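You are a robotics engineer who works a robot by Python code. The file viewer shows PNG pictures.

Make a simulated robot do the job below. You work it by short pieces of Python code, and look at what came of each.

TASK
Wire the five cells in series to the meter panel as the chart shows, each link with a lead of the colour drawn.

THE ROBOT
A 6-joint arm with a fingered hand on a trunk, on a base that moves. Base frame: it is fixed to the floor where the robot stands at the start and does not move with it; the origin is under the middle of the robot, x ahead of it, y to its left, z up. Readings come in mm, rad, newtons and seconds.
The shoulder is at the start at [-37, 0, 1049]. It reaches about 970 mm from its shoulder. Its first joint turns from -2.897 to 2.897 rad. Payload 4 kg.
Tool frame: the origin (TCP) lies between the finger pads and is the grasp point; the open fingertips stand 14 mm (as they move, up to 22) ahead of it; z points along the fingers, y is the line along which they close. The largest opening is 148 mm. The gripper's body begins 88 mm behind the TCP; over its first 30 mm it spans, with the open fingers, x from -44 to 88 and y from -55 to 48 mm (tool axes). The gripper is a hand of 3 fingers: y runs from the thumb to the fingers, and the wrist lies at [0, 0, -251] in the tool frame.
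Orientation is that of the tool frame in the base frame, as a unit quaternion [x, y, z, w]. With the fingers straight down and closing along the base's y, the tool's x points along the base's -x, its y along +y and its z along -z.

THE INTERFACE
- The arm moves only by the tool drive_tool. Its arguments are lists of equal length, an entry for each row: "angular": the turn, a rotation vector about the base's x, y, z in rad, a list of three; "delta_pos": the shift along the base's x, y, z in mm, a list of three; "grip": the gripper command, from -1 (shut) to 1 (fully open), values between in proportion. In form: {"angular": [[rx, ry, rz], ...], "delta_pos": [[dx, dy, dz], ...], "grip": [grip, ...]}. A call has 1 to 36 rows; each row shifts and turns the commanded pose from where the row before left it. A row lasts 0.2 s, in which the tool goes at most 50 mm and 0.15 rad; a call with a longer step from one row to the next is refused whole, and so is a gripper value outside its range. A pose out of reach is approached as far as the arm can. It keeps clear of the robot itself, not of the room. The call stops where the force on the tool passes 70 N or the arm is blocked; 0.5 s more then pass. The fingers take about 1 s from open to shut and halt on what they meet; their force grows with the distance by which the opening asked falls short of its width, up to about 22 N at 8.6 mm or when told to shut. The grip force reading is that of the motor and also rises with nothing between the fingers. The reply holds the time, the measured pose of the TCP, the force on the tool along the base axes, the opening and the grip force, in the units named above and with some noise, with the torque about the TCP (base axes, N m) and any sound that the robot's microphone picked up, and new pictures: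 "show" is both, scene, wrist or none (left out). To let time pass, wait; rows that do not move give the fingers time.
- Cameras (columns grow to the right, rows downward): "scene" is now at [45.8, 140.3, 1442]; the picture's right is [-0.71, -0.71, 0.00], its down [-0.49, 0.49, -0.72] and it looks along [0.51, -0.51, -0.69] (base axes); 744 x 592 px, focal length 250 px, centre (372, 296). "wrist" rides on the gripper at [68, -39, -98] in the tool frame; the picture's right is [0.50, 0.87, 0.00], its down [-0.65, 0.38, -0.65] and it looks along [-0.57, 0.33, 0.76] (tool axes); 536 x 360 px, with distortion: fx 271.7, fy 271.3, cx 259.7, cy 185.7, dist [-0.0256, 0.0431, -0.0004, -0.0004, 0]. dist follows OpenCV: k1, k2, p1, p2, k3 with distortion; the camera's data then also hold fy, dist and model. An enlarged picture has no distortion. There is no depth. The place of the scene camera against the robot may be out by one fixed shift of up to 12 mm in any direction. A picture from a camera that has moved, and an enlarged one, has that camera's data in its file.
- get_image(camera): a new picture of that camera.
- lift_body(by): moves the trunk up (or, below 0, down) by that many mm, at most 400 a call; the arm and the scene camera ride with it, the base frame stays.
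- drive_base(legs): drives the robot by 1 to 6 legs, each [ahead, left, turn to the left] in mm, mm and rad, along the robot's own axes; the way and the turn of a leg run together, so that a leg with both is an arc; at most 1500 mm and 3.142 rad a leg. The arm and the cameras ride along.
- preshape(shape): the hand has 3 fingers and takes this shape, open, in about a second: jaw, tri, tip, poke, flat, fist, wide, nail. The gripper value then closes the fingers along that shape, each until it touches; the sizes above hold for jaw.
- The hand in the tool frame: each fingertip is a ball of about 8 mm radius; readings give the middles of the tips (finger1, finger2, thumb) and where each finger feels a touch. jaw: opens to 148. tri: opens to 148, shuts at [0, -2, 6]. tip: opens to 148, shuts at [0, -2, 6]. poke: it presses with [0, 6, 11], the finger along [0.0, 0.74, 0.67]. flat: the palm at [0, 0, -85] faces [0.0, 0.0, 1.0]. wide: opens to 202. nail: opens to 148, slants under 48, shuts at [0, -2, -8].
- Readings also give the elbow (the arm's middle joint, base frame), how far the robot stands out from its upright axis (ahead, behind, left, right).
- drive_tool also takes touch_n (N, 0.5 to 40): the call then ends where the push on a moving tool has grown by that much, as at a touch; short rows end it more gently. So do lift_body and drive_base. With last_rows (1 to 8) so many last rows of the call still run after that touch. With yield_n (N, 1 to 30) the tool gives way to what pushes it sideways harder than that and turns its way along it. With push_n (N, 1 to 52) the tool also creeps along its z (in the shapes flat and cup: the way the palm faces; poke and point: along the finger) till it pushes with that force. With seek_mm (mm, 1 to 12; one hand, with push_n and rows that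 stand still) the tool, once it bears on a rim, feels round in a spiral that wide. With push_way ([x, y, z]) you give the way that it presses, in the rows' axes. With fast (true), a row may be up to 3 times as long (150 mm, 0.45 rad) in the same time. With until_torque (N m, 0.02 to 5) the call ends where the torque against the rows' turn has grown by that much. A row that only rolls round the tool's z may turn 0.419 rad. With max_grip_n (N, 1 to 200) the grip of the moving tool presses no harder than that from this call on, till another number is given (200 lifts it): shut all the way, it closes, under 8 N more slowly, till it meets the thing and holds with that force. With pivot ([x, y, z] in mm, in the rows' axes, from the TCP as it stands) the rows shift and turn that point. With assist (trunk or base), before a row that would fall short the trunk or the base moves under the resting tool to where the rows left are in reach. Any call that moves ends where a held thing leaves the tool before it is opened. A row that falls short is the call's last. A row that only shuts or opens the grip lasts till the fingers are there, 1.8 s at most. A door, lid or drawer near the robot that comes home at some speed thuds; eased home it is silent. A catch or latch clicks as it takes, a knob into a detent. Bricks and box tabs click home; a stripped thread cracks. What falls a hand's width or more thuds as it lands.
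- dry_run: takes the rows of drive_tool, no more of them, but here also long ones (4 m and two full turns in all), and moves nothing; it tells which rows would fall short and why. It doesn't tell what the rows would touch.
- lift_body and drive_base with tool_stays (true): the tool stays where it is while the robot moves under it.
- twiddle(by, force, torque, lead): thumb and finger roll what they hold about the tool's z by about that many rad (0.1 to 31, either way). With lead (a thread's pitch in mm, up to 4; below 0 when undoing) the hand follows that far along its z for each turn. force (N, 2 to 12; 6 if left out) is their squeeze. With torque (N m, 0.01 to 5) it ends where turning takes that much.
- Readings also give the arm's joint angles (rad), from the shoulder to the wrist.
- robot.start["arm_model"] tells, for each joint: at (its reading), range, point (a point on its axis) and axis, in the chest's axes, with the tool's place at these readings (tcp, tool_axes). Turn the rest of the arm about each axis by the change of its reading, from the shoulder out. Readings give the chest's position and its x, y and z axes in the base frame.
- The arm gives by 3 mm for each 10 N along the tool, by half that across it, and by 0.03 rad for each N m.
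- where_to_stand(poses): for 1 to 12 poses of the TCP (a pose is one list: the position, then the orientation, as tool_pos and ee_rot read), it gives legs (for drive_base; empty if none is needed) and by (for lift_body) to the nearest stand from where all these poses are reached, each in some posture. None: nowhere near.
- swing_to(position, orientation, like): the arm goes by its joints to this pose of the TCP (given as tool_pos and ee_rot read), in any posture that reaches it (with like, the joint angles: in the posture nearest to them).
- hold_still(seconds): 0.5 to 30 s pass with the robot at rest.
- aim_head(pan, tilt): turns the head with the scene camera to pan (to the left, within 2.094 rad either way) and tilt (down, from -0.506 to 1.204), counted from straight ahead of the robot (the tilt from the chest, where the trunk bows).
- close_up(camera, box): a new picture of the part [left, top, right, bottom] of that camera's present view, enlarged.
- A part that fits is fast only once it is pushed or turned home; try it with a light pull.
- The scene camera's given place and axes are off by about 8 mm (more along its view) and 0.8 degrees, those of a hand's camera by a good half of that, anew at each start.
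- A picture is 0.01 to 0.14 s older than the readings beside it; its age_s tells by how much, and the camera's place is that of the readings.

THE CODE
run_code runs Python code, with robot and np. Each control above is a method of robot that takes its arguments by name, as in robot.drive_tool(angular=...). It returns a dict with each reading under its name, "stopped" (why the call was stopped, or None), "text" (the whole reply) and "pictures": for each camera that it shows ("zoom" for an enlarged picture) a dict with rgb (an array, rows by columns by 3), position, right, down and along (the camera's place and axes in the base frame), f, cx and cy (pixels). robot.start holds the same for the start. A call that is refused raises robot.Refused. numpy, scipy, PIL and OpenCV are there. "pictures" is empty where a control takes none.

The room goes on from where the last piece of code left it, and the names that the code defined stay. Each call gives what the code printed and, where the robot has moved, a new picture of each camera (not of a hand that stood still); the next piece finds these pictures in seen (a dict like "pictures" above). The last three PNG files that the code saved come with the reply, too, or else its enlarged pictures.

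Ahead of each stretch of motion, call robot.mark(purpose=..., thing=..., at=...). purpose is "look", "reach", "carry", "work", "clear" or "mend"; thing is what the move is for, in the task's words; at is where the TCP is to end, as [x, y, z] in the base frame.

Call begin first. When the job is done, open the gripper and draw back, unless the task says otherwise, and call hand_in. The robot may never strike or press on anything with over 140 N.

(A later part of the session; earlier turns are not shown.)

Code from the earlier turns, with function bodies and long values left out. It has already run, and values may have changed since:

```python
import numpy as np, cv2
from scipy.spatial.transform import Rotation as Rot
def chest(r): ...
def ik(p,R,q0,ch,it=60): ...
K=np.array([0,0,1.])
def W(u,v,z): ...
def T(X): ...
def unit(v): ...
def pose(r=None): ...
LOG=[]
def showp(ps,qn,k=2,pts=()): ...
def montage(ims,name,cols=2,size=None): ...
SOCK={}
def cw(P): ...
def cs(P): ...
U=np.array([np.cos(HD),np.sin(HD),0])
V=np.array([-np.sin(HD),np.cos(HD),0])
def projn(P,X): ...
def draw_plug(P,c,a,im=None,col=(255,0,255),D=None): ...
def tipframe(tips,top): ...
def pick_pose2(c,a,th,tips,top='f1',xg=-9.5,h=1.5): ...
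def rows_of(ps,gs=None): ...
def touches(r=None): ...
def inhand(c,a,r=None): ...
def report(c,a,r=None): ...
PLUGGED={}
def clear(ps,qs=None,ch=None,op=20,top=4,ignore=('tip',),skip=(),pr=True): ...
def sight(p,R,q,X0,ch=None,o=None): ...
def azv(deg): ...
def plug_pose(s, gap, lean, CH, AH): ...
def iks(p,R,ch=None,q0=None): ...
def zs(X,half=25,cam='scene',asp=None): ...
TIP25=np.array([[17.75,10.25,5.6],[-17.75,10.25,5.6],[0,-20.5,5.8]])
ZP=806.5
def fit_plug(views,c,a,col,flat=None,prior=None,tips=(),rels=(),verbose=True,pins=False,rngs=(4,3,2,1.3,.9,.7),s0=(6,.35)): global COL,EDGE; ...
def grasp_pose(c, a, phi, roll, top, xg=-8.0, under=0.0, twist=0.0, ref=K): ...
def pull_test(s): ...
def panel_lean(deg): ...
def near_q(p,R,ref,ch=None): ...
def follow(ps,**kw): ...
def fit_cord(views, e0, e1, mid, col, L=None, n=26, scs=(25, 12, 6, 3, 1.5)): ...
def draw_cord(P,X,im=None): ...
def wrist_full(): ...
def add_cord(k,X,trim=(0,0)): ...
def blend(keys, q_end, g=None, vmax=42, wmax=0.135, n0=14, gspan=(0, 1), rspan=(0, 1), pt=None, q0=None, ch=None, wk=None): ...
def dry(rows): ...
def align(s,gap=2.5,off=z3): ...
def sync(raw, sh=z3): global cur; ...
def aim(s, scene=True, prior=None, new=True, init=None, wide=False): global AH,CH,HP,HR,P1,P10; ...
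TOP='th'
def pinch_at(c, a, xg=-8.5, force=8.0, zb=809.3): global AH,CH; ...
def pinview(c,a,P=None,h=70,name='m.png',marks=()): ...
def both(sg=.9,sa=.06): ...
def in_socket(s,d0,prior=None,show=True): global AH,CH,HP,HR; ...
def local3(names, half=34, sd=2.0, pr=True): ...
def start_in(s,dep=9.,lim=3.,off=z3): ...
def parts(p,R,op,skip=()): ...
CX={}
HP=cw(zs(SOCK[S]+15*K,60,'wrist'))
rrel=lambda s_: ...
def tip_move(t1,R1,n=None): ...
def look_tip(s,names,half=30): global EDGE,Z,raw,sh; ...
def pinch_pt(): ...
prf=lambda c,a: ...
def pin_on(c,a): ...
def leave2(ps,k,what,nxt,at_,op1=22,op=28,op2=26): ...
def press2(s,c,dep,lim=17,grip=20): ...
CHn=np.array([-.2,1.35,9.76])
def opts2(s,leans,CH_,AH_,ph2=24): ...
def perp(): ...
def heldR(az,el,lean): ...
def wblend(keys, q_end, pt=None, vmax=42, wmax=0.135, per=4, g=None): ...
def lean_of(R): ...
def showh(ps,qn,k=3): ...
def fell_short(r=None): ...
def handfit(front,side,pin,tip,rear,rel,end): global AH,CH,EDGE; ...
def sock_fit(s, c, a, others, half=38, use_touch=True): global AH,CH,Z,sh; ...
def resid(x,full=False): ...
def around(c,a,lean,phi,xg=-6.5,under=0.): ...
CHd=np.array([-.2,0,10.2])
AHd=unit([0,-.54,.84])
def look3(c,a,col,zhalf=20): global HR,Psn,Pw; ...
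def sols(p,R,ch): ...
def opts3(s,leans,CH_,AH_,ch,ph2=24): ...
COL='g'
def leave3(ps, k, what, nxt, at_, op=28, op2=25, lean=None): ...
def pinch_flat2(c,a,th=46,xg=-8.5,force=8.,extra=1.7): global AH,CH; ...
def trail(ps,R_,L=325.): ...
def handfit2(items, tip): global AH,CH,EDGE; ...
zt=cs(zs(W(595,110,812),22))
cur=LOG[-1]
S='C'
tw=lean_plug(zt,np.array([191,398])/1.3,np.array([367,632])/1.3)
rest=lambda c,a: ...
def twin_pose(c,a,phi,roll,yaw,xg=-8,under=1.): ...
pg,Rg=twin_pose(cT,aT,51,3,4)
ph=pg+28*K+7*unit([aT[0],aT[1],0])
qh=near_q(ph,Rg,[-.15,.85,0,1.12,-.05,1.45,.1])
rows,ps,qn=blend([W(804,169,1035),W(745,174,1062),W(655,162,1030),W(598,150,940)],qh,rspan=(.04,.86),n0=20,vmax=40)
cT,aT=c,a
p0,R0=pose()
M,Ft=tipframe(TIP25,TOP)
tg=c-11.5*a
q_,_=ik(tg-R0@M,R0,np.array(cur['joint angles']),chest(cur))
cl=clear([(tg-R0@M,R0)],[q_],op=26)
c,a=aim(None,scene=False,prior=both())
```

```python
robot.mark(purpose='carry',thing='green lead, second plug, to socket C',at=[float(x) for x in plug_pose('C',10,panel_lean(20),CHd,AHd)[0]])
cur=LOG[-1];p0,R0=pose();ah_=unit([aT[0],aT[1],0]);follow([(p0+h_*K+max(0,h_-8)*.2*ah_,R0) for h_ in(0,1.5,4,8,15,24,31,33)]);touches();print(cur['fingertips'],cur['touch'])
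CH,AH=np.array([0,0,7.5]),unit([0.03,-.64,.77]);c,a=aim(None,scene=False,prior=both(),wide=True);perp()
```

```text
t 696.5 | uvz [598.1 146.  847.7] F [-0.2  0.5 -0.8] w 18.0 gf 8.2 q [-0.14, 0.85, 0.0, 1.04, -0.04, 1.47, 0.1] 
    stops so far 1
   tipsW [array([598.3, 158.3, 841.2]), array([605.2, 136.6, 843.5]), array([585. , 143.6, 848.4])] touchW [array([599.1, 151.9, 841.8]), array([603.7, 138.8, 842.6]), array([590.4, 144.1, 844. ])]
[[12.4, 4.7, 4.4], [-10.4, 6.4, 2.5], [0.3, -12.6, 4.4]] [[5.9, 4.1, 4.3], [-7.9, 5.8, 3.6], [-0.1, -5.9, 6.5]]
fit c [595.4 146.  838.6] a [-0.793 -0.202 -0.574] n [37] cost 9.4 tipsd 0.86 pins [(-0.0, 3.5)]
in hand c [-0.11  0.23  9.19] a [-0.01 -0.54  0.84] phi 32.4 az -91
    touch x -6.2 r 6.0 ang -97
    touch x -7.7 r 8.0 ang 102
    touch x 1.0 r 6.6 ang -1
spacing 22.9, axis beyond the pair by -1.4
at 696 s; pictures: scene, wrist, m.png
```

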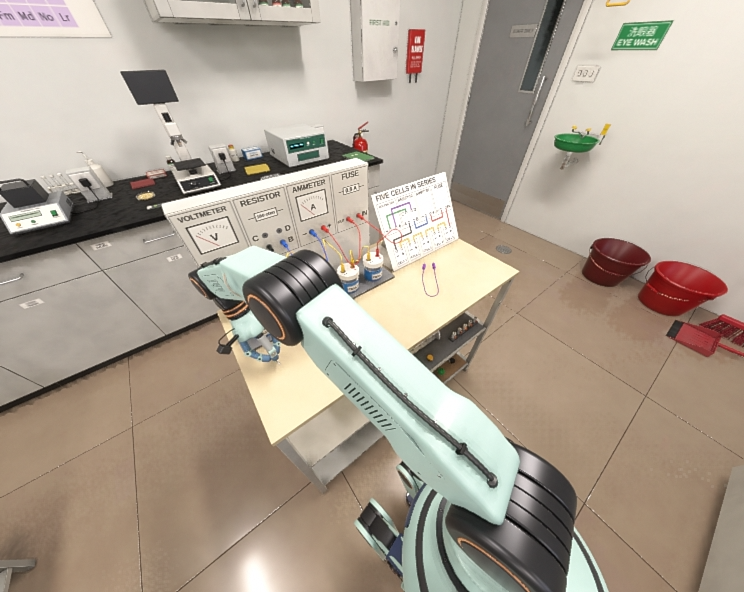

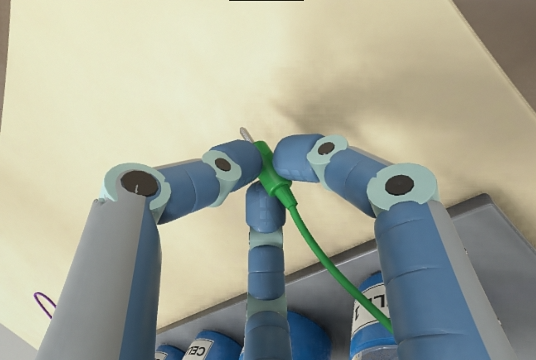

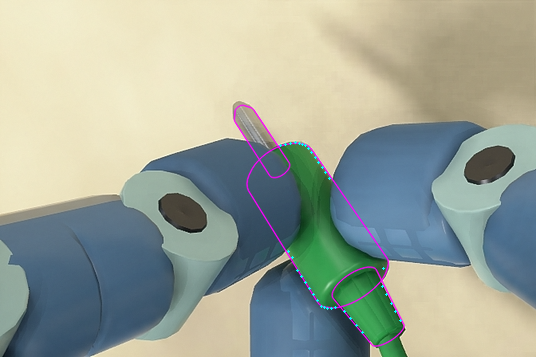

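```python
cur=LOG[-1];AHe=unit([-.02,-.53,.85])
opts3('C',(-35,-25,-15,20,30),CH,AHe,chest(cur),28)
for l in(-28,25):
    p1,R1=plug_pose('C',11,panel_lean(l),CH,AHe);q1=near_q(p1,R1,[.2,.45,0,1.56,-1.5,-.4 if l<0 else .4,-1.6]);print(l,q1.round(2).tolist(),'head sees',sight(p1,R1,q1,SOCK['C'],None)[0],sight(p1,R1,q1,SOCK['C']-12*U,None)[0])
p1,R1=plug_pose('C',11,panel_lean(-28),CH,AHe);q1=near_q(p1,R1,[.2,.45,0,1.56,-1.2,-.4,-1.6])
keys=[(W(590,147,930),[-.25,1.3,-.1]),(W(592,140,1050),[-.65,1.,-.55]),(W(612,112,1145),[-1.,.6,-1.0]),(W(668,52,1160),[q1[4],.12,q1[6]+.1]),(W(742,18,1125),[q1[4],-.3,q1[6]]),(W(788,11,1074),list(q1[4:]))]
rows,ps,qn=wblend(keys,q1,pt=CH,vmax=40);showh(ps,qn,3);print([round(q[5],2) for q in qn if abs(q[5])<.3]);cl=clear(ps[1:],qn[1:],op=12,top=6);dry(rows_of([pose()]+ps[1:]))
print('reach to V-',[round(float(np.linalg.norm(p+R@(CH-23*AH)-W(808,156,1014)))) for p,R in ps[::3]])
```

```text
C -35 [0.27, 0.44, 0.0, 1.57, -1.3, -0.47, -1.32] -> [-1.06, -0.46, -1.54] err 0.000 min q6 0.46
C -35 [0.27, 0.44, 0.0, 1.57, 1.84, 0.46, 1.83] -> [2.08, 0.46, 1.6] err 0.000 min q6 0.46
     [('cord y2', (0, 'fin', 0)), ('panel', (10, 'tip', 0)), ('plug A', (15, 'tip', 0))] [('cord y2', (-3, 'fin', 0)), ('panel', (2, 'tip', 0)), ('plug A', (9, 'tip', 0))]
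C -25 [0.23, 0.41, 0.0, 1.57, -1.37, -0.33, -1.38] -> [-1.03, -0.34, -1.71] err 0.000 min q6 0.33
C -25 [0.23, 0.41, 0.0, 1.57, 1.77, 0.33, 1.76] -> [2.11, 0.34, 1.44] err 0.000 min q6 0.33
     [('cord y2', (4, 'fin', 0)), ('panel', (10, 'tip', 0)), ('plug A', (17, 'tip', 0))] [('panel', (2, 'tip', 0)), ('cord y2', (3, 'fin', 0)), ('plug A', (12, 'tip', 0))]
C -15 [0.19, 0.4, 0.0, 1.57, -1.43, -0.2, -1.45] -> [-0.9, -0.22, -1.97] err 0.000 min q6 0.20
C -15 [0.19, 0.4, 0.0, 1.56, 1.71, 0.2, 1.69] -> [2.24, 0.22, 1.17] err 0.000 min q6 0.20
     [('cord y2', (9, 'fin', 0)), ('panel', (10, 'tip', 0)), ('plug A', (19, 'tip', 0))] [('panel', (2, 'tip', 0)), ('cord y2', (9, 'fin', 0)), ('plug A', (15, 'tip', 0))]
C 20 [0.03, 0.41, 0.0, 1.56, -1.67, 0.27, -1.66] -> [-2.1, 0.28, -1.25] err 0.000 min q6 0.27
C 20 [0.03, 0.41, 0.0, 1.56, 1.47, -0.27, 1.48] -> [1.05, -0.28, 1.89] err 0.000 min q6 0.27
     [('panel', (10, 'tip', 0)), ('cord y1', (16, 'fin', 0)), ('plug A', (19, 'tip', 0))] [('panel', (2, 'tip', 0)), ('plug A', (15, 'tip', 0)), ('cord y1', (16, 'fin', 0))]
C 30 [-0.01, 0.43, 0.0, 1.56, -1.74, 0.4, -1.73] -> [-2.03, 0.4, -1.45] err 0.000 min q6 0.40
C 30 [-0.01, 0.43, 0.0, 1.56, 1.4, -0.4, 1.41] -> [1.11, -0.4, 1.69] err 0.000 min q6 0.40
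     [('panel', (10, 'tip', 0)), ('cord y1', (12, 'fin', 0)), ('plug A', (17, 'tip', 0))] [('panel', (2, 'tip', 0)), ('cord y1', (11, 'fin', 0)), ('plug A', (12, 'tip', 0))]
-28 [0.25, 0.38, 0.0, 1.64, -1.28, -0.38, -1.44] head sees 2 -3
25 [0.0, 0.38, 0.0, 1.62, -1.78, 0.35, -1.62] head sees -45 -42
0 [595. 145. 839.] az -166 el -35 lean -4 [-0.14, 0.85, 0.0, 1.04, -0.04, 1.47, 0.1]
3 [591. 147. 902.] az -148 el -42 lean -9 [-0.21, 0.64, 0.0, 1.23, -0.18, 1.36, -0.03]
6 [591. 146. 966.] az -120 el -45 lean -19 [-0.28, 0.44, 0.0, 1.42, -0.36, 1.22, -0.21]
9 [ 591.  143. 1018.] az -92 el -42 lean -30 [-0.34, 0.27, 0.0, 1.57, -0.53, 1.09, -0.41]
12 [ 594.  137. 1068.] az -67 el -35 lean -36 [-0.37, 0.11, 0.0, 1.73, -0.71, 0.94, -0.62]
15 [ 602.  125. 1122.] az -46 el -24 lean -39 [-0.35, -0.04, 0.0, 1.86, -0.88, 0.76, -0.85]
18 [ 619.  103. 1150.] az -30 el -11 lean -33 [-0.25, -0.12, 0.0, 1.96, -1.07, 0.51, -1.08]
21 [ 660.   58. 1160.] az -15 el -1 lean -22 [-0.04, -0.11, 0.0, 1.98, -1.27, 0.18, -1.31]
24 [ 749.   16. 1119.] az -3 el 2 lean -27 [0.23, 0.16, 0.0, 1.8, -1.28, -0.32, -1.44]
27 [ 804.   11. 1054.] az -1 el -0 lean -29 [0.25, 0.38, 0.0, 1.64, -1.28, -0.38, -1.44]
[np.float64(0.18), np.float64(-0.02), np.float64(-0.2)]
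clear [('cord y2', (-4, 'fin', 26)), ('plug A', (21, 'tip', 26)), ('cord k', (22, 'tip', 26)), ('panel', (26, 'tip', 26)), ('cord b', (26, 'fin', 26)), ('plug B', (34, 'fin', 26))]
dry: every row is in reach
reach to V- [253, 224, 212, 217, 232, 250, 255, 242, 192, 152]
at 696 s; pictures: scene, wrist
```

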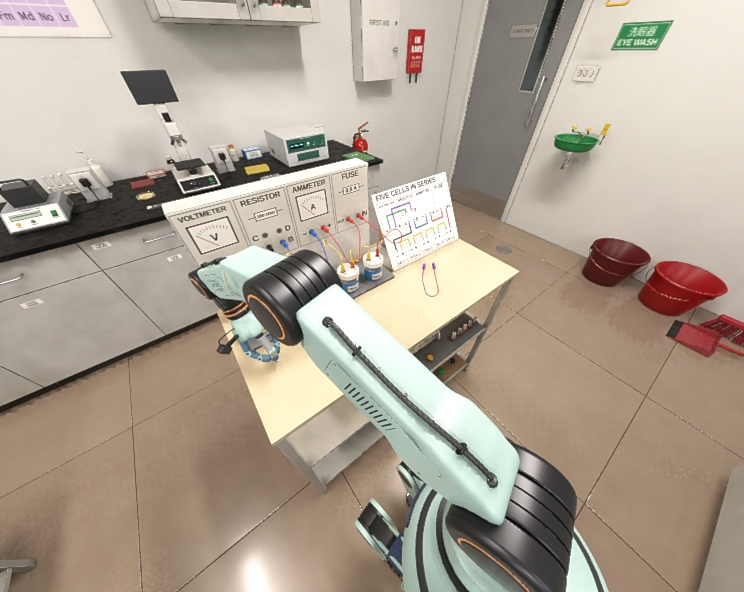

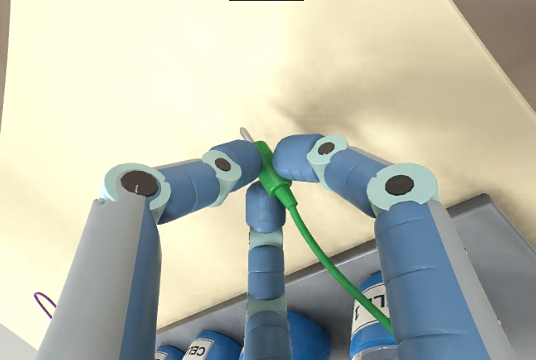

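```python
p1,R1=plug_pose('C',11,panel_lean(24),CH,AHe);q1=near_q(p1,R1,[0,.4,0,1.6,-1.75,.35,-1.6])
keys=[(W(590,147,930),[-.27,1.32,-.1]),(W(592,140,1050),[-.72,1.05,-.58]),(W(612,112,1150),[-1.15,.78,-1.0]),(W(668,52,1165),[-1.5,.52,-1.38]),(W(742,18,1125),[q1[4]+.04,q1[5]+.03,q1[6]+.03]),(W(788,11,1074),list(q1[4:]))]
rows,ps,qn=wblend(keys,q1,pt=CH,vmax=40);showh(ps,qn,3);cl=clear(ps[1:],qn[1:],op=12,top=5)
if dry(rows_of([pose()]+ps[1:])) and cl[0][1][0]>3:
    robot.mark(purpose='carry',thing='green lead, second plug, to socket C',at=[float(x) for x in ps[-1][0]])
    follow(ps);touches();print(cur['fingertips'],cur['touch'])
    if not fell_short():
        c,a=aim(S,scene=False,prior=both());perp();pinview(c,a,HP,60,'m2.png',marks=[SOCK[S]])
```

```text
0 [595. 145. 839.] az -166 el -35 lean -4 [-0.14, 0.85, 0.0, 1.04, -0.04, 1.47, 0.1]
3 [591. 147. 901.] az -147 el -41 lean -9 [-0.21, 0.65, 0.0, 1.22, -0.19, 1.37, -0.02]
6 [591. 146. 963.] az -120 el -43 lean -19 [-0.29, 0.46, 0.0, 1.39, -0.37, 1.26, -0.21]
9 [ 591.  144. 1011.] az -93 el -39 lean -28 [-0.36, 0.31, 0.0, 1.54, -0.56, 1.15, -0.41]
12 [ 593.  139. 1058.] az -70 el -31 lean -32 [-0.4, 0.17, 0.0, 1.68, -0.75, 1.03, -0.61]
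15 [ 600.  128. 1116.] az -51 el -20 lean -32 [-0.42, 0.02, 0.0, 1.81, -0.96, 0.9, -0.81]
18 [ 614.  109. 1152.] az -35 el -7 lean -25 [-0.37, -0.07, 0.0, 1.91, -1.17, 0.76, -1.02]
21 [ 645.   73. 1163.] az -22 el 2 lean -10 [-0.25, -0.07, 0.0, 1.95, -1.38, 0.6, -1.26]
24 [ 696.   36. 1157.] az -9 el 6 lean 9 [-0.1, 0.01, 0.0, 1.9, -1.61, 0.45, -1.48]
27 [ 775.   12. 1090.] az -1 el 2 lean 22 [-0.0, 0.26, 0.0, 1.72, -1.78, 0.34, -1.6]
29 [ 804.   11. 1054.] az -1 el 1 lean 23 [0.01, 0.38, 0.0, 1.62, -1.78, 0.33, -1.61]
clear [('cord y1', (7, 'fin', 28)), ('plug A', (22, 'tip', 28)), ('cord k', (24, 'tip', 28)), ('panel', (26, 'tip', 28)), ('cord y2', (28, 'fin', 28))]
dry: every row is in reach
t 702.8 | uvz [ 795.    10.1 1058.1] F [ 0.6 -0.5 -1.1] w 17.7 gf 8.1 q [0.01, 0.38, 0.0, 1.63, -1.81, 0.33, -1.58] 
    stops so far 1
   tipsW [array([ 795.6,   -2. , 1056.8]), array([ 795.7,   18.9, 1047. ]), array([ 803.2,   12.9, 1065.1])] touchW [array([ 796.1,    2.3, 1055.5]), array([ 795.2,   14.4, 1049.9]), array([ 804.3,   11.3, 1059.3])]
[[10.7, 4.5, 3.8], [-12.3, 5.6, 4.1], [-0.1, -10.7, 3.0]] [[6.2, 3.9, 3.9], [-7.1, 5.0, 3.2], [-0.8, -6.2, 7.1]]
   holes [('C', [-0.74, -0.66], np.float64(1.22))]
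fit c [ 803.8    9.9 1054. ] a [1.    0.01  0.012] n [24] cost 4.3 tipsd 0.97 pins [(-0.1, 1.2)]
in hand c [-1.01 -0.43  9.52] a [-0.03 -0.54  0.84] phi 32.6 az -93
    touch x -7.3 r 7.1 ang -97
    touch x -8.1 r 6.4 ang 98
    touch x 1.1 r 6.2 ang -4
tip - socket [-11.2  -1.    0. ] tilt 0.8 hand vs reading [0.4 0.8 0.6]
spacing 23.0, axis beyond the pair by -1.6
crop 160 71 x4
at 703 s; pictures: scene, wrist, m.png, m2.png
```

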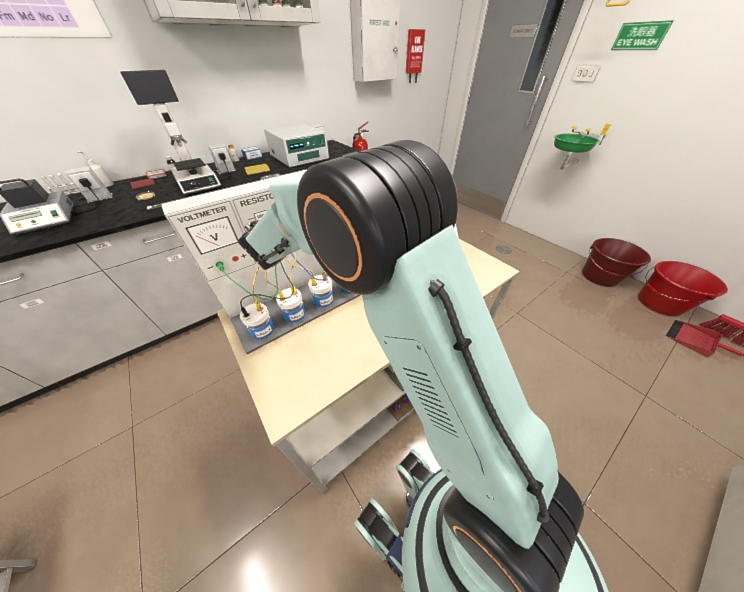

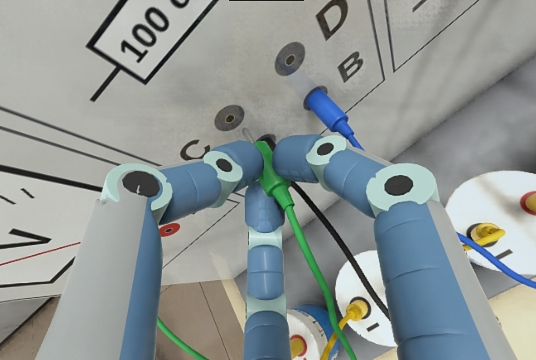

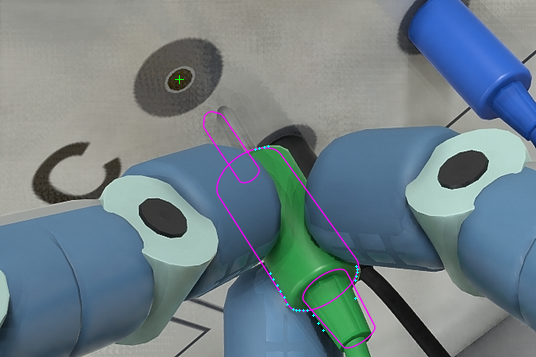

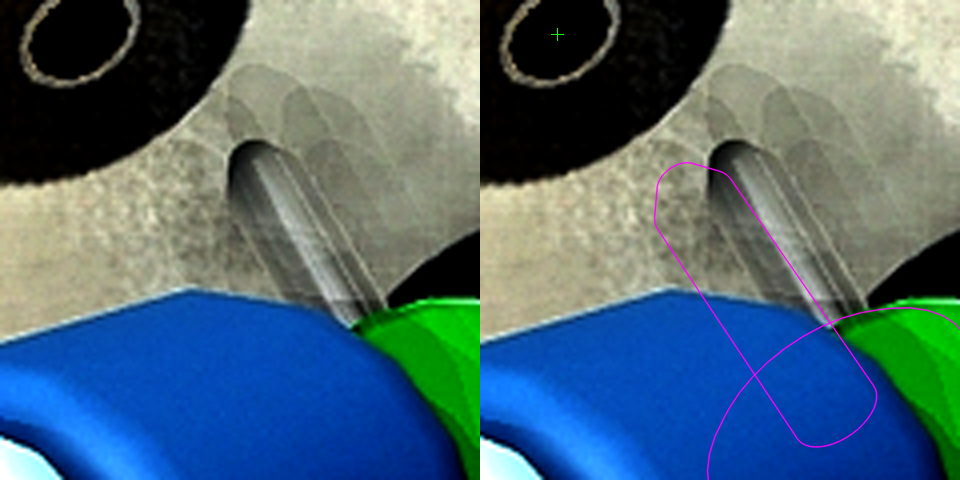

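```python
q_=projn(HP,c+28.7*a)[0]+np.array([12.5,-5.3])
c,a=fit_plug([HP],c,a,COL,prior=both(sa=.12)(),tips=[(0,q_)],rngs=(3,2.5,2,1.5,1.2,1.,.8,.7),s0=(3,.2));report(c,a);CH,AH=inhand(c,a)
sh=local3(['C','D','V+']);raw=zs(c+6*a,42,'wrist');sync(raw,sh);Z=cw(raw);Z['position']=Z['position']+sh;p,R=pose();c,a=p+R@CH,R@AH
c,a=fit_plug([Z],c,a,COL,prior=both(sa=.12)(),pins=True,rngs=(1.5,1.2,1.,.8,.6),s0=(2.5,.12));report(c,a);CH,AH=inhand(c,a);print('tip - socket',T(c+29*a-SOCK[S]),'tilt %.1f'%np.degrees(np.arccos(a@U)))
montage([cv2.resize(draw_plug(Z,c,a),None,fx=2,fy=2,interpolation=cv2.INTER_CUBIC)],'m.png',1)
zw=cs(zs(W(750,85,985),34));montage([zw['rgb']],'m2.png',1)
```

```text
fit c [ 803.7    9.5 1053.6] a [ 0.999 -0.048 -0.017] n [42] cost 3.7 tipsd 0.50 pins 
in hand c [-0.78  0.07  9.8 ] a [ 0.02 -0.5   0.87] phi 29.8 az -88
    touch x -6.9 r 7.1 ang -91
    touch x -8.3 r 6.3 ang 101
    touch x 0.8 r 6.8 ang 2
    C [-0.7 -0.7] 1.34 ray [ 0.7  0.2 -0.7]
    D [-0.6 -0.7] 1.27 ray [ 0.7 -0.1 -0.7]
    V+ [-1.1 -0.7] 1.29 ray [ 0.5  0.6 -0.7]
   shift [-0.7 -0.1 -0.8] res 0.9
fit c [ 803.8    9.5 1053.3] a [ 0.998 -0.047 -0.042] n [37] cost 3.8 tipsd 0.72 pins [(-0.0, 2.0)]
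in hand c [-0.74  0.16  9.79] a [ 0.01 -0.48  0.88] phi 28.5 az -89
    touch x -6.9 r 7.0 ang -93
    touch x -8.1 r 6.4 ang 101
    touch x 0.7 r 6.9 ang 1
tip - socket [-11.1  -3.   -2.3] tilt 3.6
at 703 s; pictures: m.png, m2.png
```

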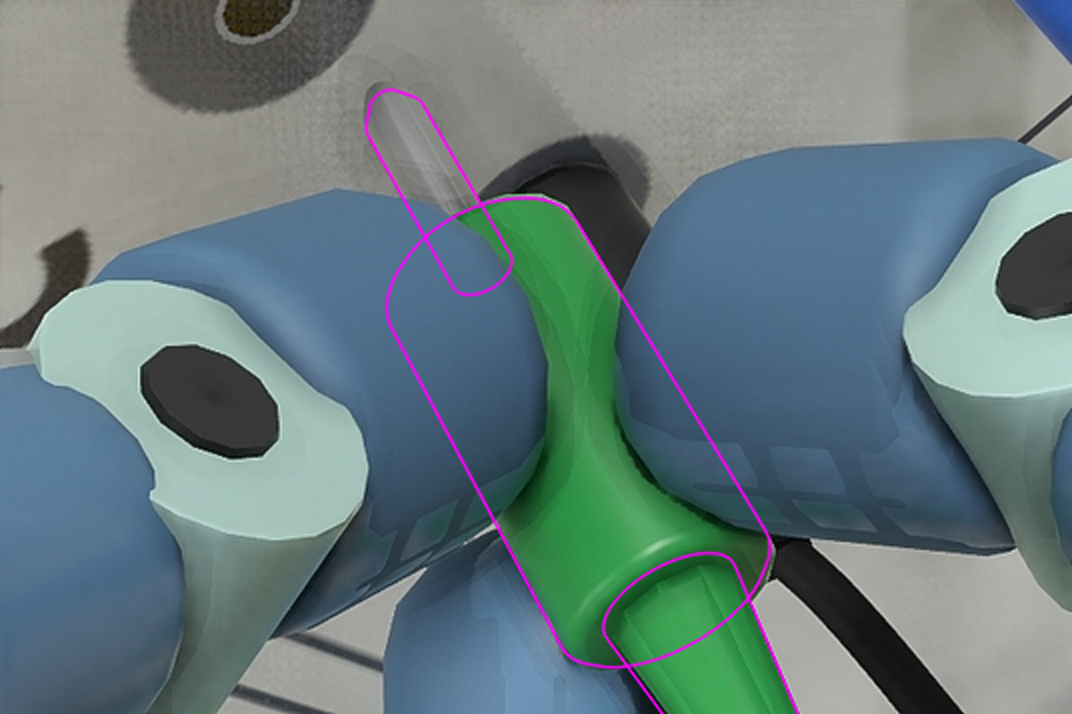

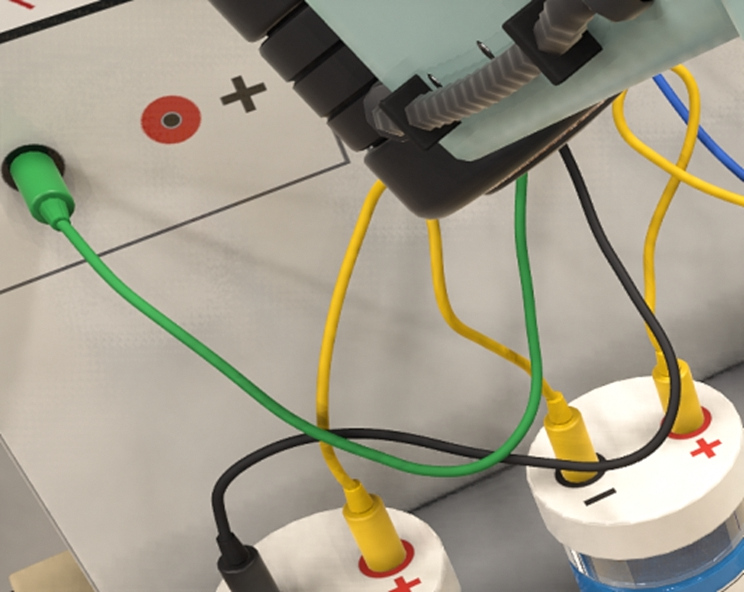

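```python
q_=projn(Z,c+28.7*a)[0]+np.array([-1.5,-3.2])
c,a=fit_plug([Z],c,a,COL,prior=both(sa=.12)(),tips=[(0,q_)],rngs=(1.2,1.,.8,.6),s0=(2.5,.12));report(c,a);CH,AH=inhand(c,a);print('tip - socket',T(c+29*a-SOCK[S]),'tilt %.1f'%np.degrees(np.arccos(a@U)))
align(S,2.8);touches();print(cur['fingertips'],cur['touch'])
c,a=look_tip(S,['C','D','V+'])
```

```text
fit c [ 803.9    9.5 1053.3] a [ 0.999 -0.049 -0.023] n [36] cost 4.0 tipsd 0.52 pins 
in hand c [-0.78  0.14  9.81] a [ 0.02 -0.49  0.87] phi 29.4 az -88
    touch x -6.9 r 7.1 ang -91
    touch x -8.2 r 6.3 ang 101
    touch x 0.8 r 6.9 ang 2
tip - socket [-11.1  -3.   -1.8] tilt 3.1
t 703.8 | uvz [ 803.    13.7 1058.3] F [ 0.  -0.2 -0.5] w 17.8 gf 7.9 q [0.03, 0.39, 0.0, 1.63, -2.0, 0.29, -1.42] 
    stops so far 1
   tipsW [array([ 804.3,    1.6, 1057. ]), array([ 803.6,   22.4, 1047.2]), array([ 810.8,   16.9, 1065.5])] touchW [array([ 803.8,    5.9, 1056.2]), array([ 803.6,   18.2, 1050.7]), array([ 811.4,   15.5, 1059.1])]
[[10.7, 4.5, 3.8], [-12.3, 5.6, 4.1], [-0.1, -10.7, 3.0]] [[6.4, 3.9, 3.0], [-7.1, 4.2, 3.2], [-1.2, -5.4, 6.6]]
    C [ 0.9 -0.9] 1.27 ray [ 0.7  0.2 -0.7]
    D [ 1.  -1.1] 1.37 ray [ 0.7 -0.1 -0.7]
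    V+ [ 0.6 -0.7] 1.49 ray [ 0.5  0.6 -0.7]
   shift [ 0.1  1.3 -0.3] res 0.1
tip - socket [-2.6  1.4 -0.6] tilt 0.1 tip px [471. 192.]
at 704 s; pictures: scene, wrist, m.png
```

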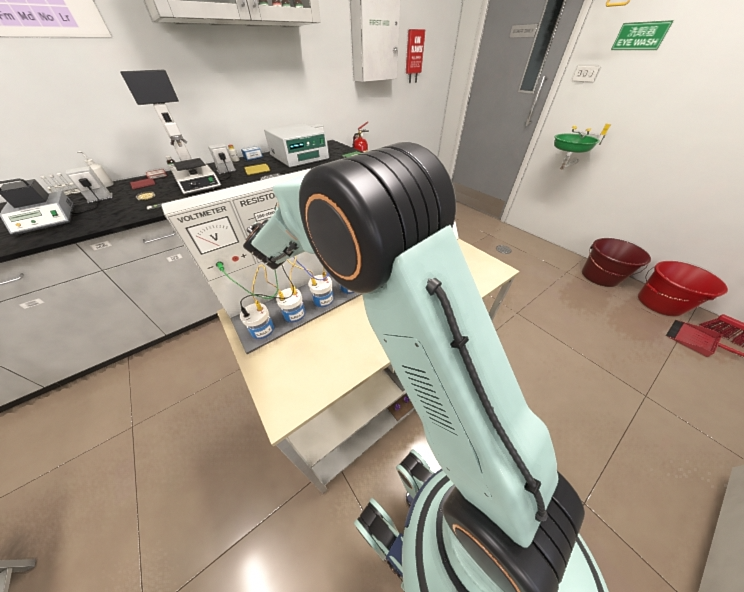

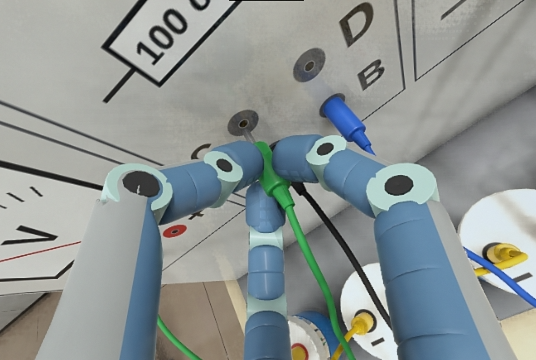

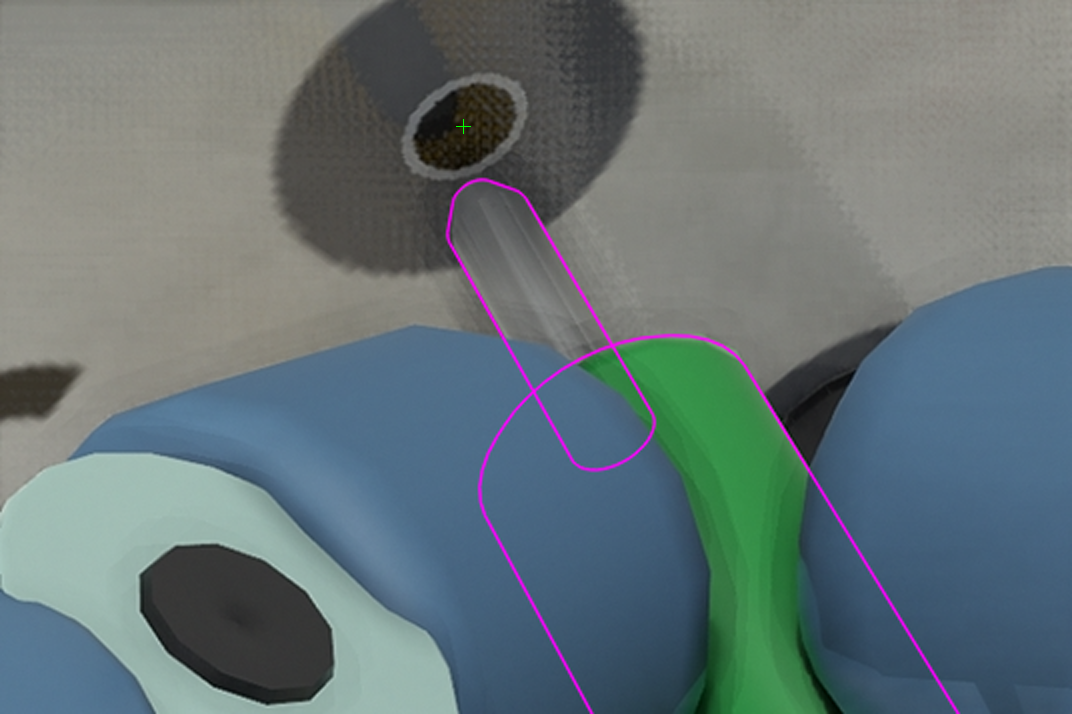

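```python
d=start_in(S,7,3.,off=-.2*K);touches();print(cur['fingertips'],cur['touch'])
robot.get_image(camera='wrist');c,a,dep=sock_fit(S,SOCK[S]+(max(d,0)-29)*U,U,['D','V+'],half=46)
```

```text
t 705.3 | uvz [ 812.    13.6 1058. ] F [-3.1 -1.   0.9] w 18.3 gf 7.5 q [0.03, 0.4, 0.0, 1.59, -1.96, 0.28, -1.47] 
    stops so far 1
tip [ 5.5  1.5 -1.3]
   tipsW [array([ 813.3,    1.6, 1056.7]), array([ 812.1,   21.5, 1045.7]), array([ 819.8,   16.9, 1065.2])] touchW [array([ 813.7,    5.8, 1054.9]), array([ 811.6,   17.2, 1049.4]), array([ 820.1,   15.3, 1058.7])]
[[10.7, 4.5, 3.8], [-12.0, 7.1, 4.4], [-0.1, -10.7, 3.0]] [[6.1, 4.3, 4.3], [-6.6, 5.9, 3.0], [-1.1, -5.1, 6.5]]
   ring [-0.1 -0.2] score 0.70
fit c [ 819.5   10.8 1053.5] a [0.999 0.021 0.036] n [23] cost 2.7 tipsd 0.35 pins 
in hand c [-0.47  0.88  9.07] a [ 0.01 -0.53  0.85] phi 31.7 az -88
    touch x -5.8 r 6.7 ang -92
    touch x -7.9 r 6.1 ang 101
    touch x 0.9 r 6.5 ang 7
depth 4.5 tilt 2.4 centre off [-0.4 -0.9]
at 705 s; pictures: scene, wrist, m.png
```

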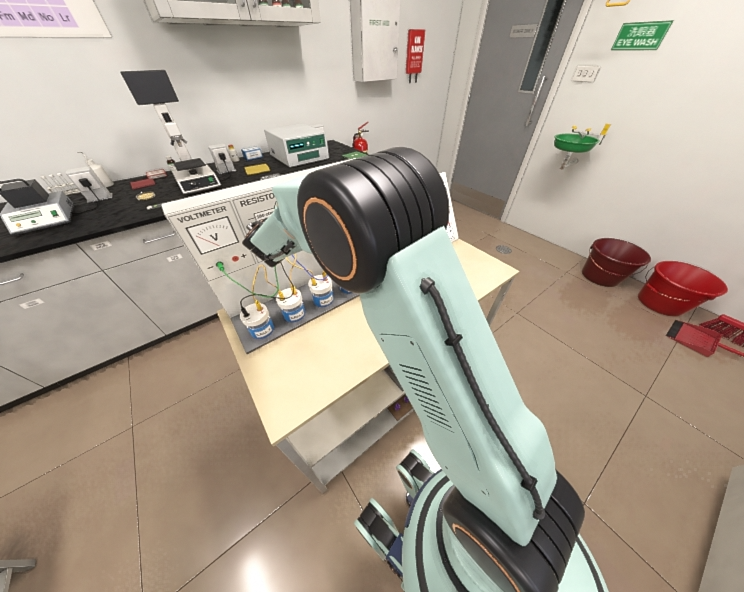

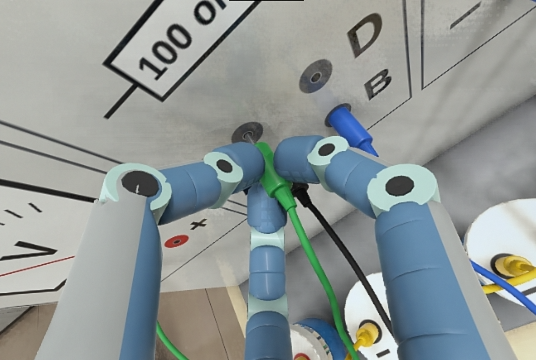

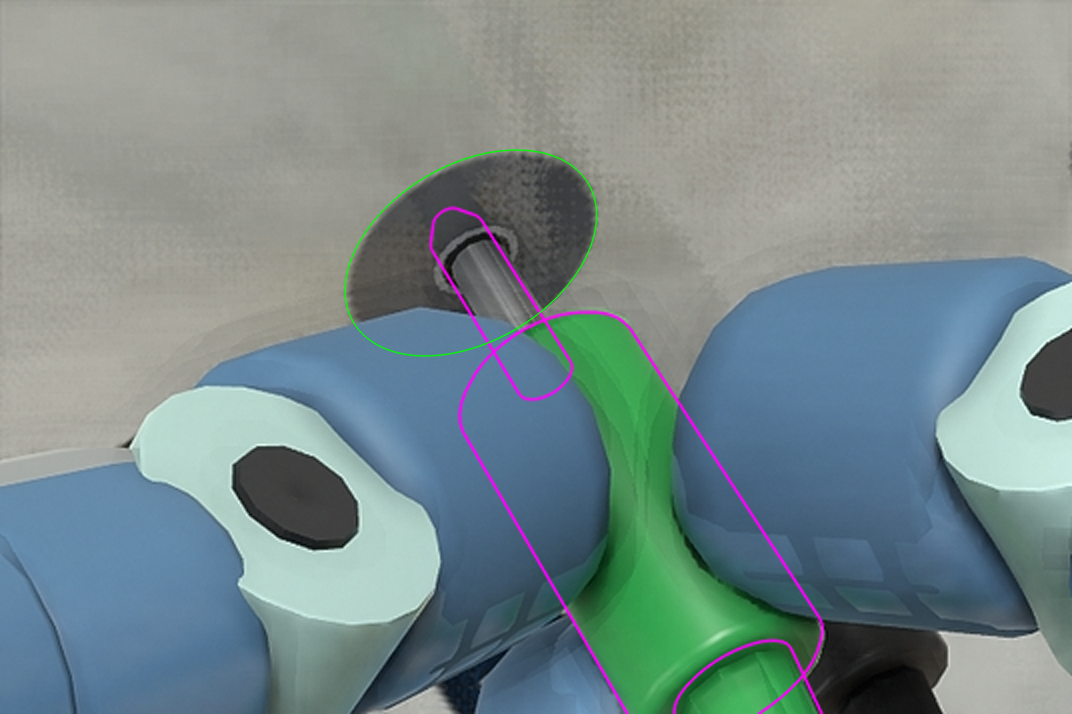

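```python
r=press2(S,c+.6*panel_lean(24),dep,lim=15);print(cur['fingertips'],cur['touch'])
c,a,dep=in_socket(S,15.5)
```

```text
t 708.0 | uvz [ 824.7   13.5 1061.2] F [-8.2 -2.2  1.2] w 18.5 gf 20.0 q [0.03, 0.44, 0.0, 1.53, -1.84, 0.27, -1.59] STOP: stopped in row 11: the force on the tool changed by as much as was asked; the commanded po
    heard snap
    stops so far 1
   tipsW [array([ 825.6,    1.6, 1060.2]), array([ 823.9,   20.3, 1049.7]), array([ 828.5,   15.8, 1066.6])] touchW [array([ 825.7,    5.8, 1058.6]), array([ 823.7,   17.9, 1052.5]), array([ 828.8,   13.7, 1060.8])]
[[10.6, 4.4, 3.3], [-10.7, 7.3, 3.4], [0.0, -7.0, 0.4]] [[6.1, 4.2, 3.4], [-7.4, 6.0, 2.4], [-0.3, -1.8, 3.7]]
   on D [ 0.2 -0.8]
fit c [ 832.    11.3 1054. ] a [ 0.998 -0.028  0.047] n [37] cost 2.6 tipsd 0.98 pins 
in hand c [-0.83  2.69  8.64] a [ 0.06 -0.52  0.85] phi 31.6 az -83
    touch x -4.8 r 7.4 ang -73
    touch x -7.4 r 6.1 ang 92
    touch x -1.8 r 6.4 ang 0
depth 17.1 tilt 3.2
at 708 s; pictures: scene, wrist, m.png
```

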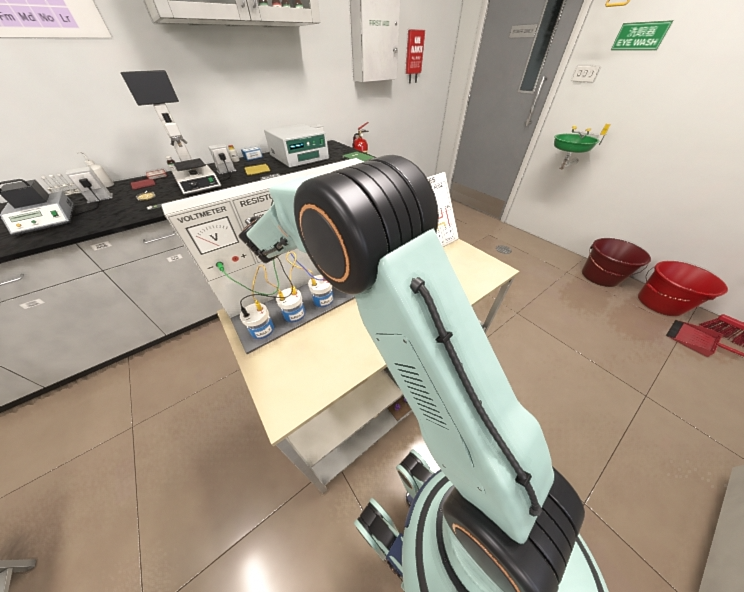

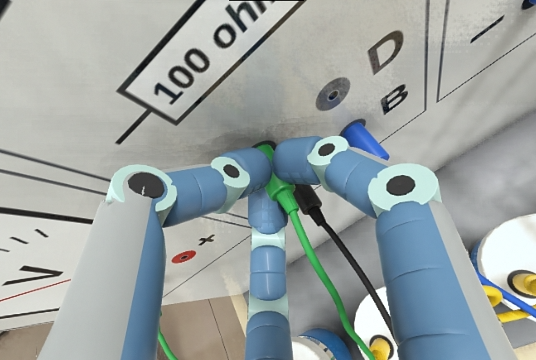

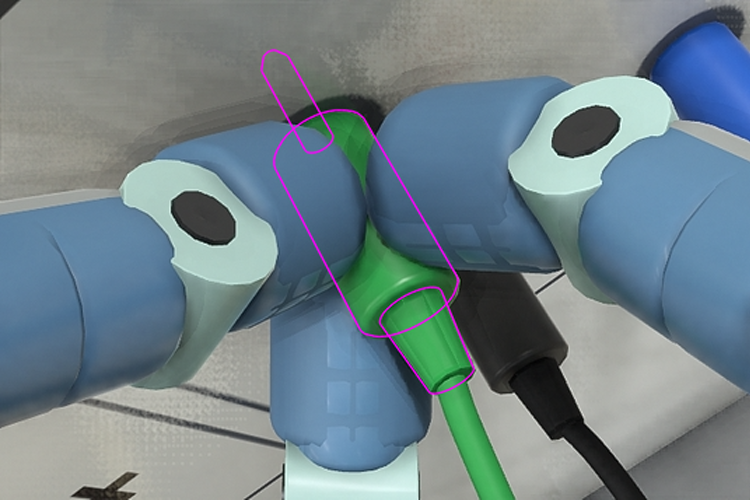

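```python
cur=LOG[-1];pull_test(S);PLUGGED[S]='g'
zw=cs(zs(W(750,85,985),34));Pw=wrist_full()
Xg=fit_cord([Pw,zw],(SOCK['V-']-13*U,U),(SOCK['C']-13*U,U),[W(760,148,995),W(715,128,980),W(682,92,968),W(682,55,985),W(720,25,1025),W(765,13,1048)],'g',L=335,scs=(12,6,3,1.5));CX['g']=Xg;add_cord('g',Xg)
print([T(x).round().tolist() for x in Xg[::2]]);montage([draw_cord(Pw,Xg),draw_cord(zw,Xg)],'m.png',2)
COL='p';S='V+'
PL=(W(655,-518,ZP),azv(-30));pg,Rg=pick_pose2(*PL,47,TIP25,'th',xg=-8.5);print(sols(pg,Rg,None),parts(pg,Rg,25))
opts3('V+',(-70,-50,-30,0,25,45,60,75),CHn,unit([0,-.7,.71]),chest(cur))
```

```text
t 708.7 | uvz [ 824.3   12.9 1059.8] F [-3.3 -0.5  0.1] w 18.5 gf 19.8 q [0.03, 0.44, 0.0, 1.54, -1.86, 0.27, -1.57] 
    stops so far 1
t 710.0 | uvz [ 822.1   12.5 1060.5] F [ 1.1 -0.3 -0.4] w 18.6 gf 19.8 q [0.03, 0.43, 0.0, 1.54, -1.87, 0.27, -1.56] 
    stops so far 1
moved by pull 2.2 pull 1.1
cord length 337
[[807.0, 156.0, 1014.0], [782.0, 150.0, 1008.0], [758.0, 141.0, 1003.0], [734.0, 130.0, 998.0], [711.0, 118.0, 991.0], [695.0, 99.0, 980.0], [691.0, 77.0, 967.0], [704.0, 55.0, 963.0], [725.0, 41.0, 971.0], [746.0, 35.0, 987.0], [762.0, 29.0, 1008.0], [777.0, 21.0, 1030.0], [796.0, 15.0, 1049.0]]
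[[0.9, 0.91, 0.0, 1.34, -1.33, -0.27, -1.87], [0.9, 0.91, 0.0, 1.34, 1.81, 0.27, 1.28]] {'tip': (-0.6, 'table'), 'fin': (5.0, 'table'), 'palm': (50.1, 'table'), 'cam': (102.1, 'table'), 'wrist': (66.1, 'table')}
V+ -70 [0.24, 0.65, 0.0, 1.47, -1.23, -0.9, -0.98] -> [-0.53, -0.81, -1.54] err 0.000 min q6 0.81
V+ -70 [0.24, 0.65, 0.0, 1.47, 1.91, 0.9, 2.16] -> [2.61, 0.81, 1.6] err 0.000 min q6 0.81
     [('cord y2', (-11, 'cam', 0)), ('cord y1', (-5, 'palm', 0)), ('cord g', (-3, 'fin', 0))] [('cord y1', (-18, 'wrist', 0)), ('cord y2', (-13, 'cam', 0)), ('cord k', (-5, 'cam', 0))]
V+ -50 [0.19, 0.56, 0.0, 1.45, -1.5, -0.63, -0.95] -> [-0.48, -0.6, -1.87] err 0.000 min q6 0.55
V+ -50 [0.19, 0.56, 0.0, 1.45, 1.64, 0.63, 2.19] -> [2.66, 0.6, 1.27] err 0.000 min q6 0.55
     [('cord y2', (-6, 'cam', 0)), ('cord y1', (-2, 'fin', 0)), ('cord b', (3, 'cam', 0))] [('cord y2', (-12, 'cam', 0)), ('cord y1', (-9, 'palm', 0)), ('cord k', (-1, 'cam', 0))]
V+ -30 [0.1, 0.5, 0.0, 1.42, -2.0, -0.38, -0.69] -> [-0.26, -0.41, -2.37] err 0.000 min q6 0.27
V+ -30 [0.1, 0.5, 0.0, 1.42, 1.14, 0.38, 2.45] -> [2.86, 0.41, 0.77] err 0.019 min q6 0.27
     [('cord y1', (-8, 'fin', 0)), ('panel', (7, 'tip', 0)), ('plug V-', (18, 'tip', 0))] [('cord y1', (-10, 'palm', 0)), ('panel', (4, 'tip', 0)), ('plug V-', (5, 'fin', 0))]
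V+ 0 [-0.06, 0.5, 0.0, 1.34, -0.42, 0.36, -2.62] -> [-2.55, 0.35, -0.49] err 0.000 min q6 0.17
V+ 0 [-0.06, 0.5, 0.0, 1.34, 2.72, -0.36, 0.52] -> [0.6, -0.35, 2.65] err 0.000 min q6 0.17
     [('cord y1', (4, 'fin', 0)), ('panel', (7, 'tip', 0)), ('cord g', (7, 'fin', 0))] [('cord y1', (-10, 'fin', 0)), ('cord g', (-10, 'fin', 0)), ('panel', (4, 'tip', 0))]
V+ 25 [-0.19, 0.58, 0.0, 1.26, -1.04, 0.66, -2.31] -> [-2.14, 0.54, -1.24] err 0.000 min q6 0.50
V+ 25 [-0.19, 0.58, 0.0, 1.26, 2.1, -0.66, 0.83] -> [1.0, -0.54, 1.9] err 0.000 min q6 0.51
     [('cord g', (-5, 'fin', 0)), ('panel', (7, 'tip', 0)), ('plug V-', (10, 'fin', 0))] [('cord g', (-6, 'fin', 0)), ('cord y1', (3, 'fin', 0)), ('panel', (4, 'tip', 0))]
V+ 45 [-0.27, 0.67, 0.0, 1.19, -1.31, 0.9, -2.31] -> [-2.08, 0.73, -1.6] err 0.000 min q6 0.73
V+ 45 [-0.27, 0.67, 0.0, 1.19, 1.83, -0.9, 0.83] -> [1.07, -0.73, 1.55] err 0.000 min q6 0.73
     [('cord g', (-7, 'fin', 0)), ('panel', (7, 'tip', 0)), ('plug V-', (14, 'fin', 0))] [('cord g', (-4, 'fin', 0)), ('panel', (4, 'tip', 0)), ('plug V-', (14, 'fin', 0))]
V+ 60 [-0.31, 0.76, 0.0, 1.15, -1.48, 1.07, -2.35] -> [-2.1, 0.86, -1.8] err 0.000 min q6 0.86
V+ 60 [-0.31, 0.76, 0.0, 1.15, 1.66, -1.07, 0.79] -> [1.05, -0.86, 1.34] err 0.000 min q6 0.86
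     [('cord g', (1, 'fin', 0)), ('plug V-', (5, 'fin', 0)), ('panel', (7, 'tip', 0))] [('cord g', (-4, 'fin', 0)), ('panel', (4, 'tip', 0)), ('plug V-', (5, 'fin', 0))]
V+ 75 [-0.33, 0.84, 0.0, 1.12, -1.65, 1.21, -2.42] -> [-2.15, 0.99, -1.99] err 0.000 min q6 0.99
V+ 75 [-0.33, 0.84, 0.0, 1.12, 1.5, -1.21, 0.72] -> [1.0, -0.99, 1.16] err 0.000 min q6 0.99
     [('plug V-', (-4, 'fin', 0)), ('cord g', (5, 'fin', 0)), ('panel', (7, 'tip', 0))] [('plug V-', (-5, 'fin', 0)), ('cord g', (-1, 'palm', 0)), ('panel', (4, 'tip', 0))]
at 710 s; pictures: scene, wrist, m.png
```

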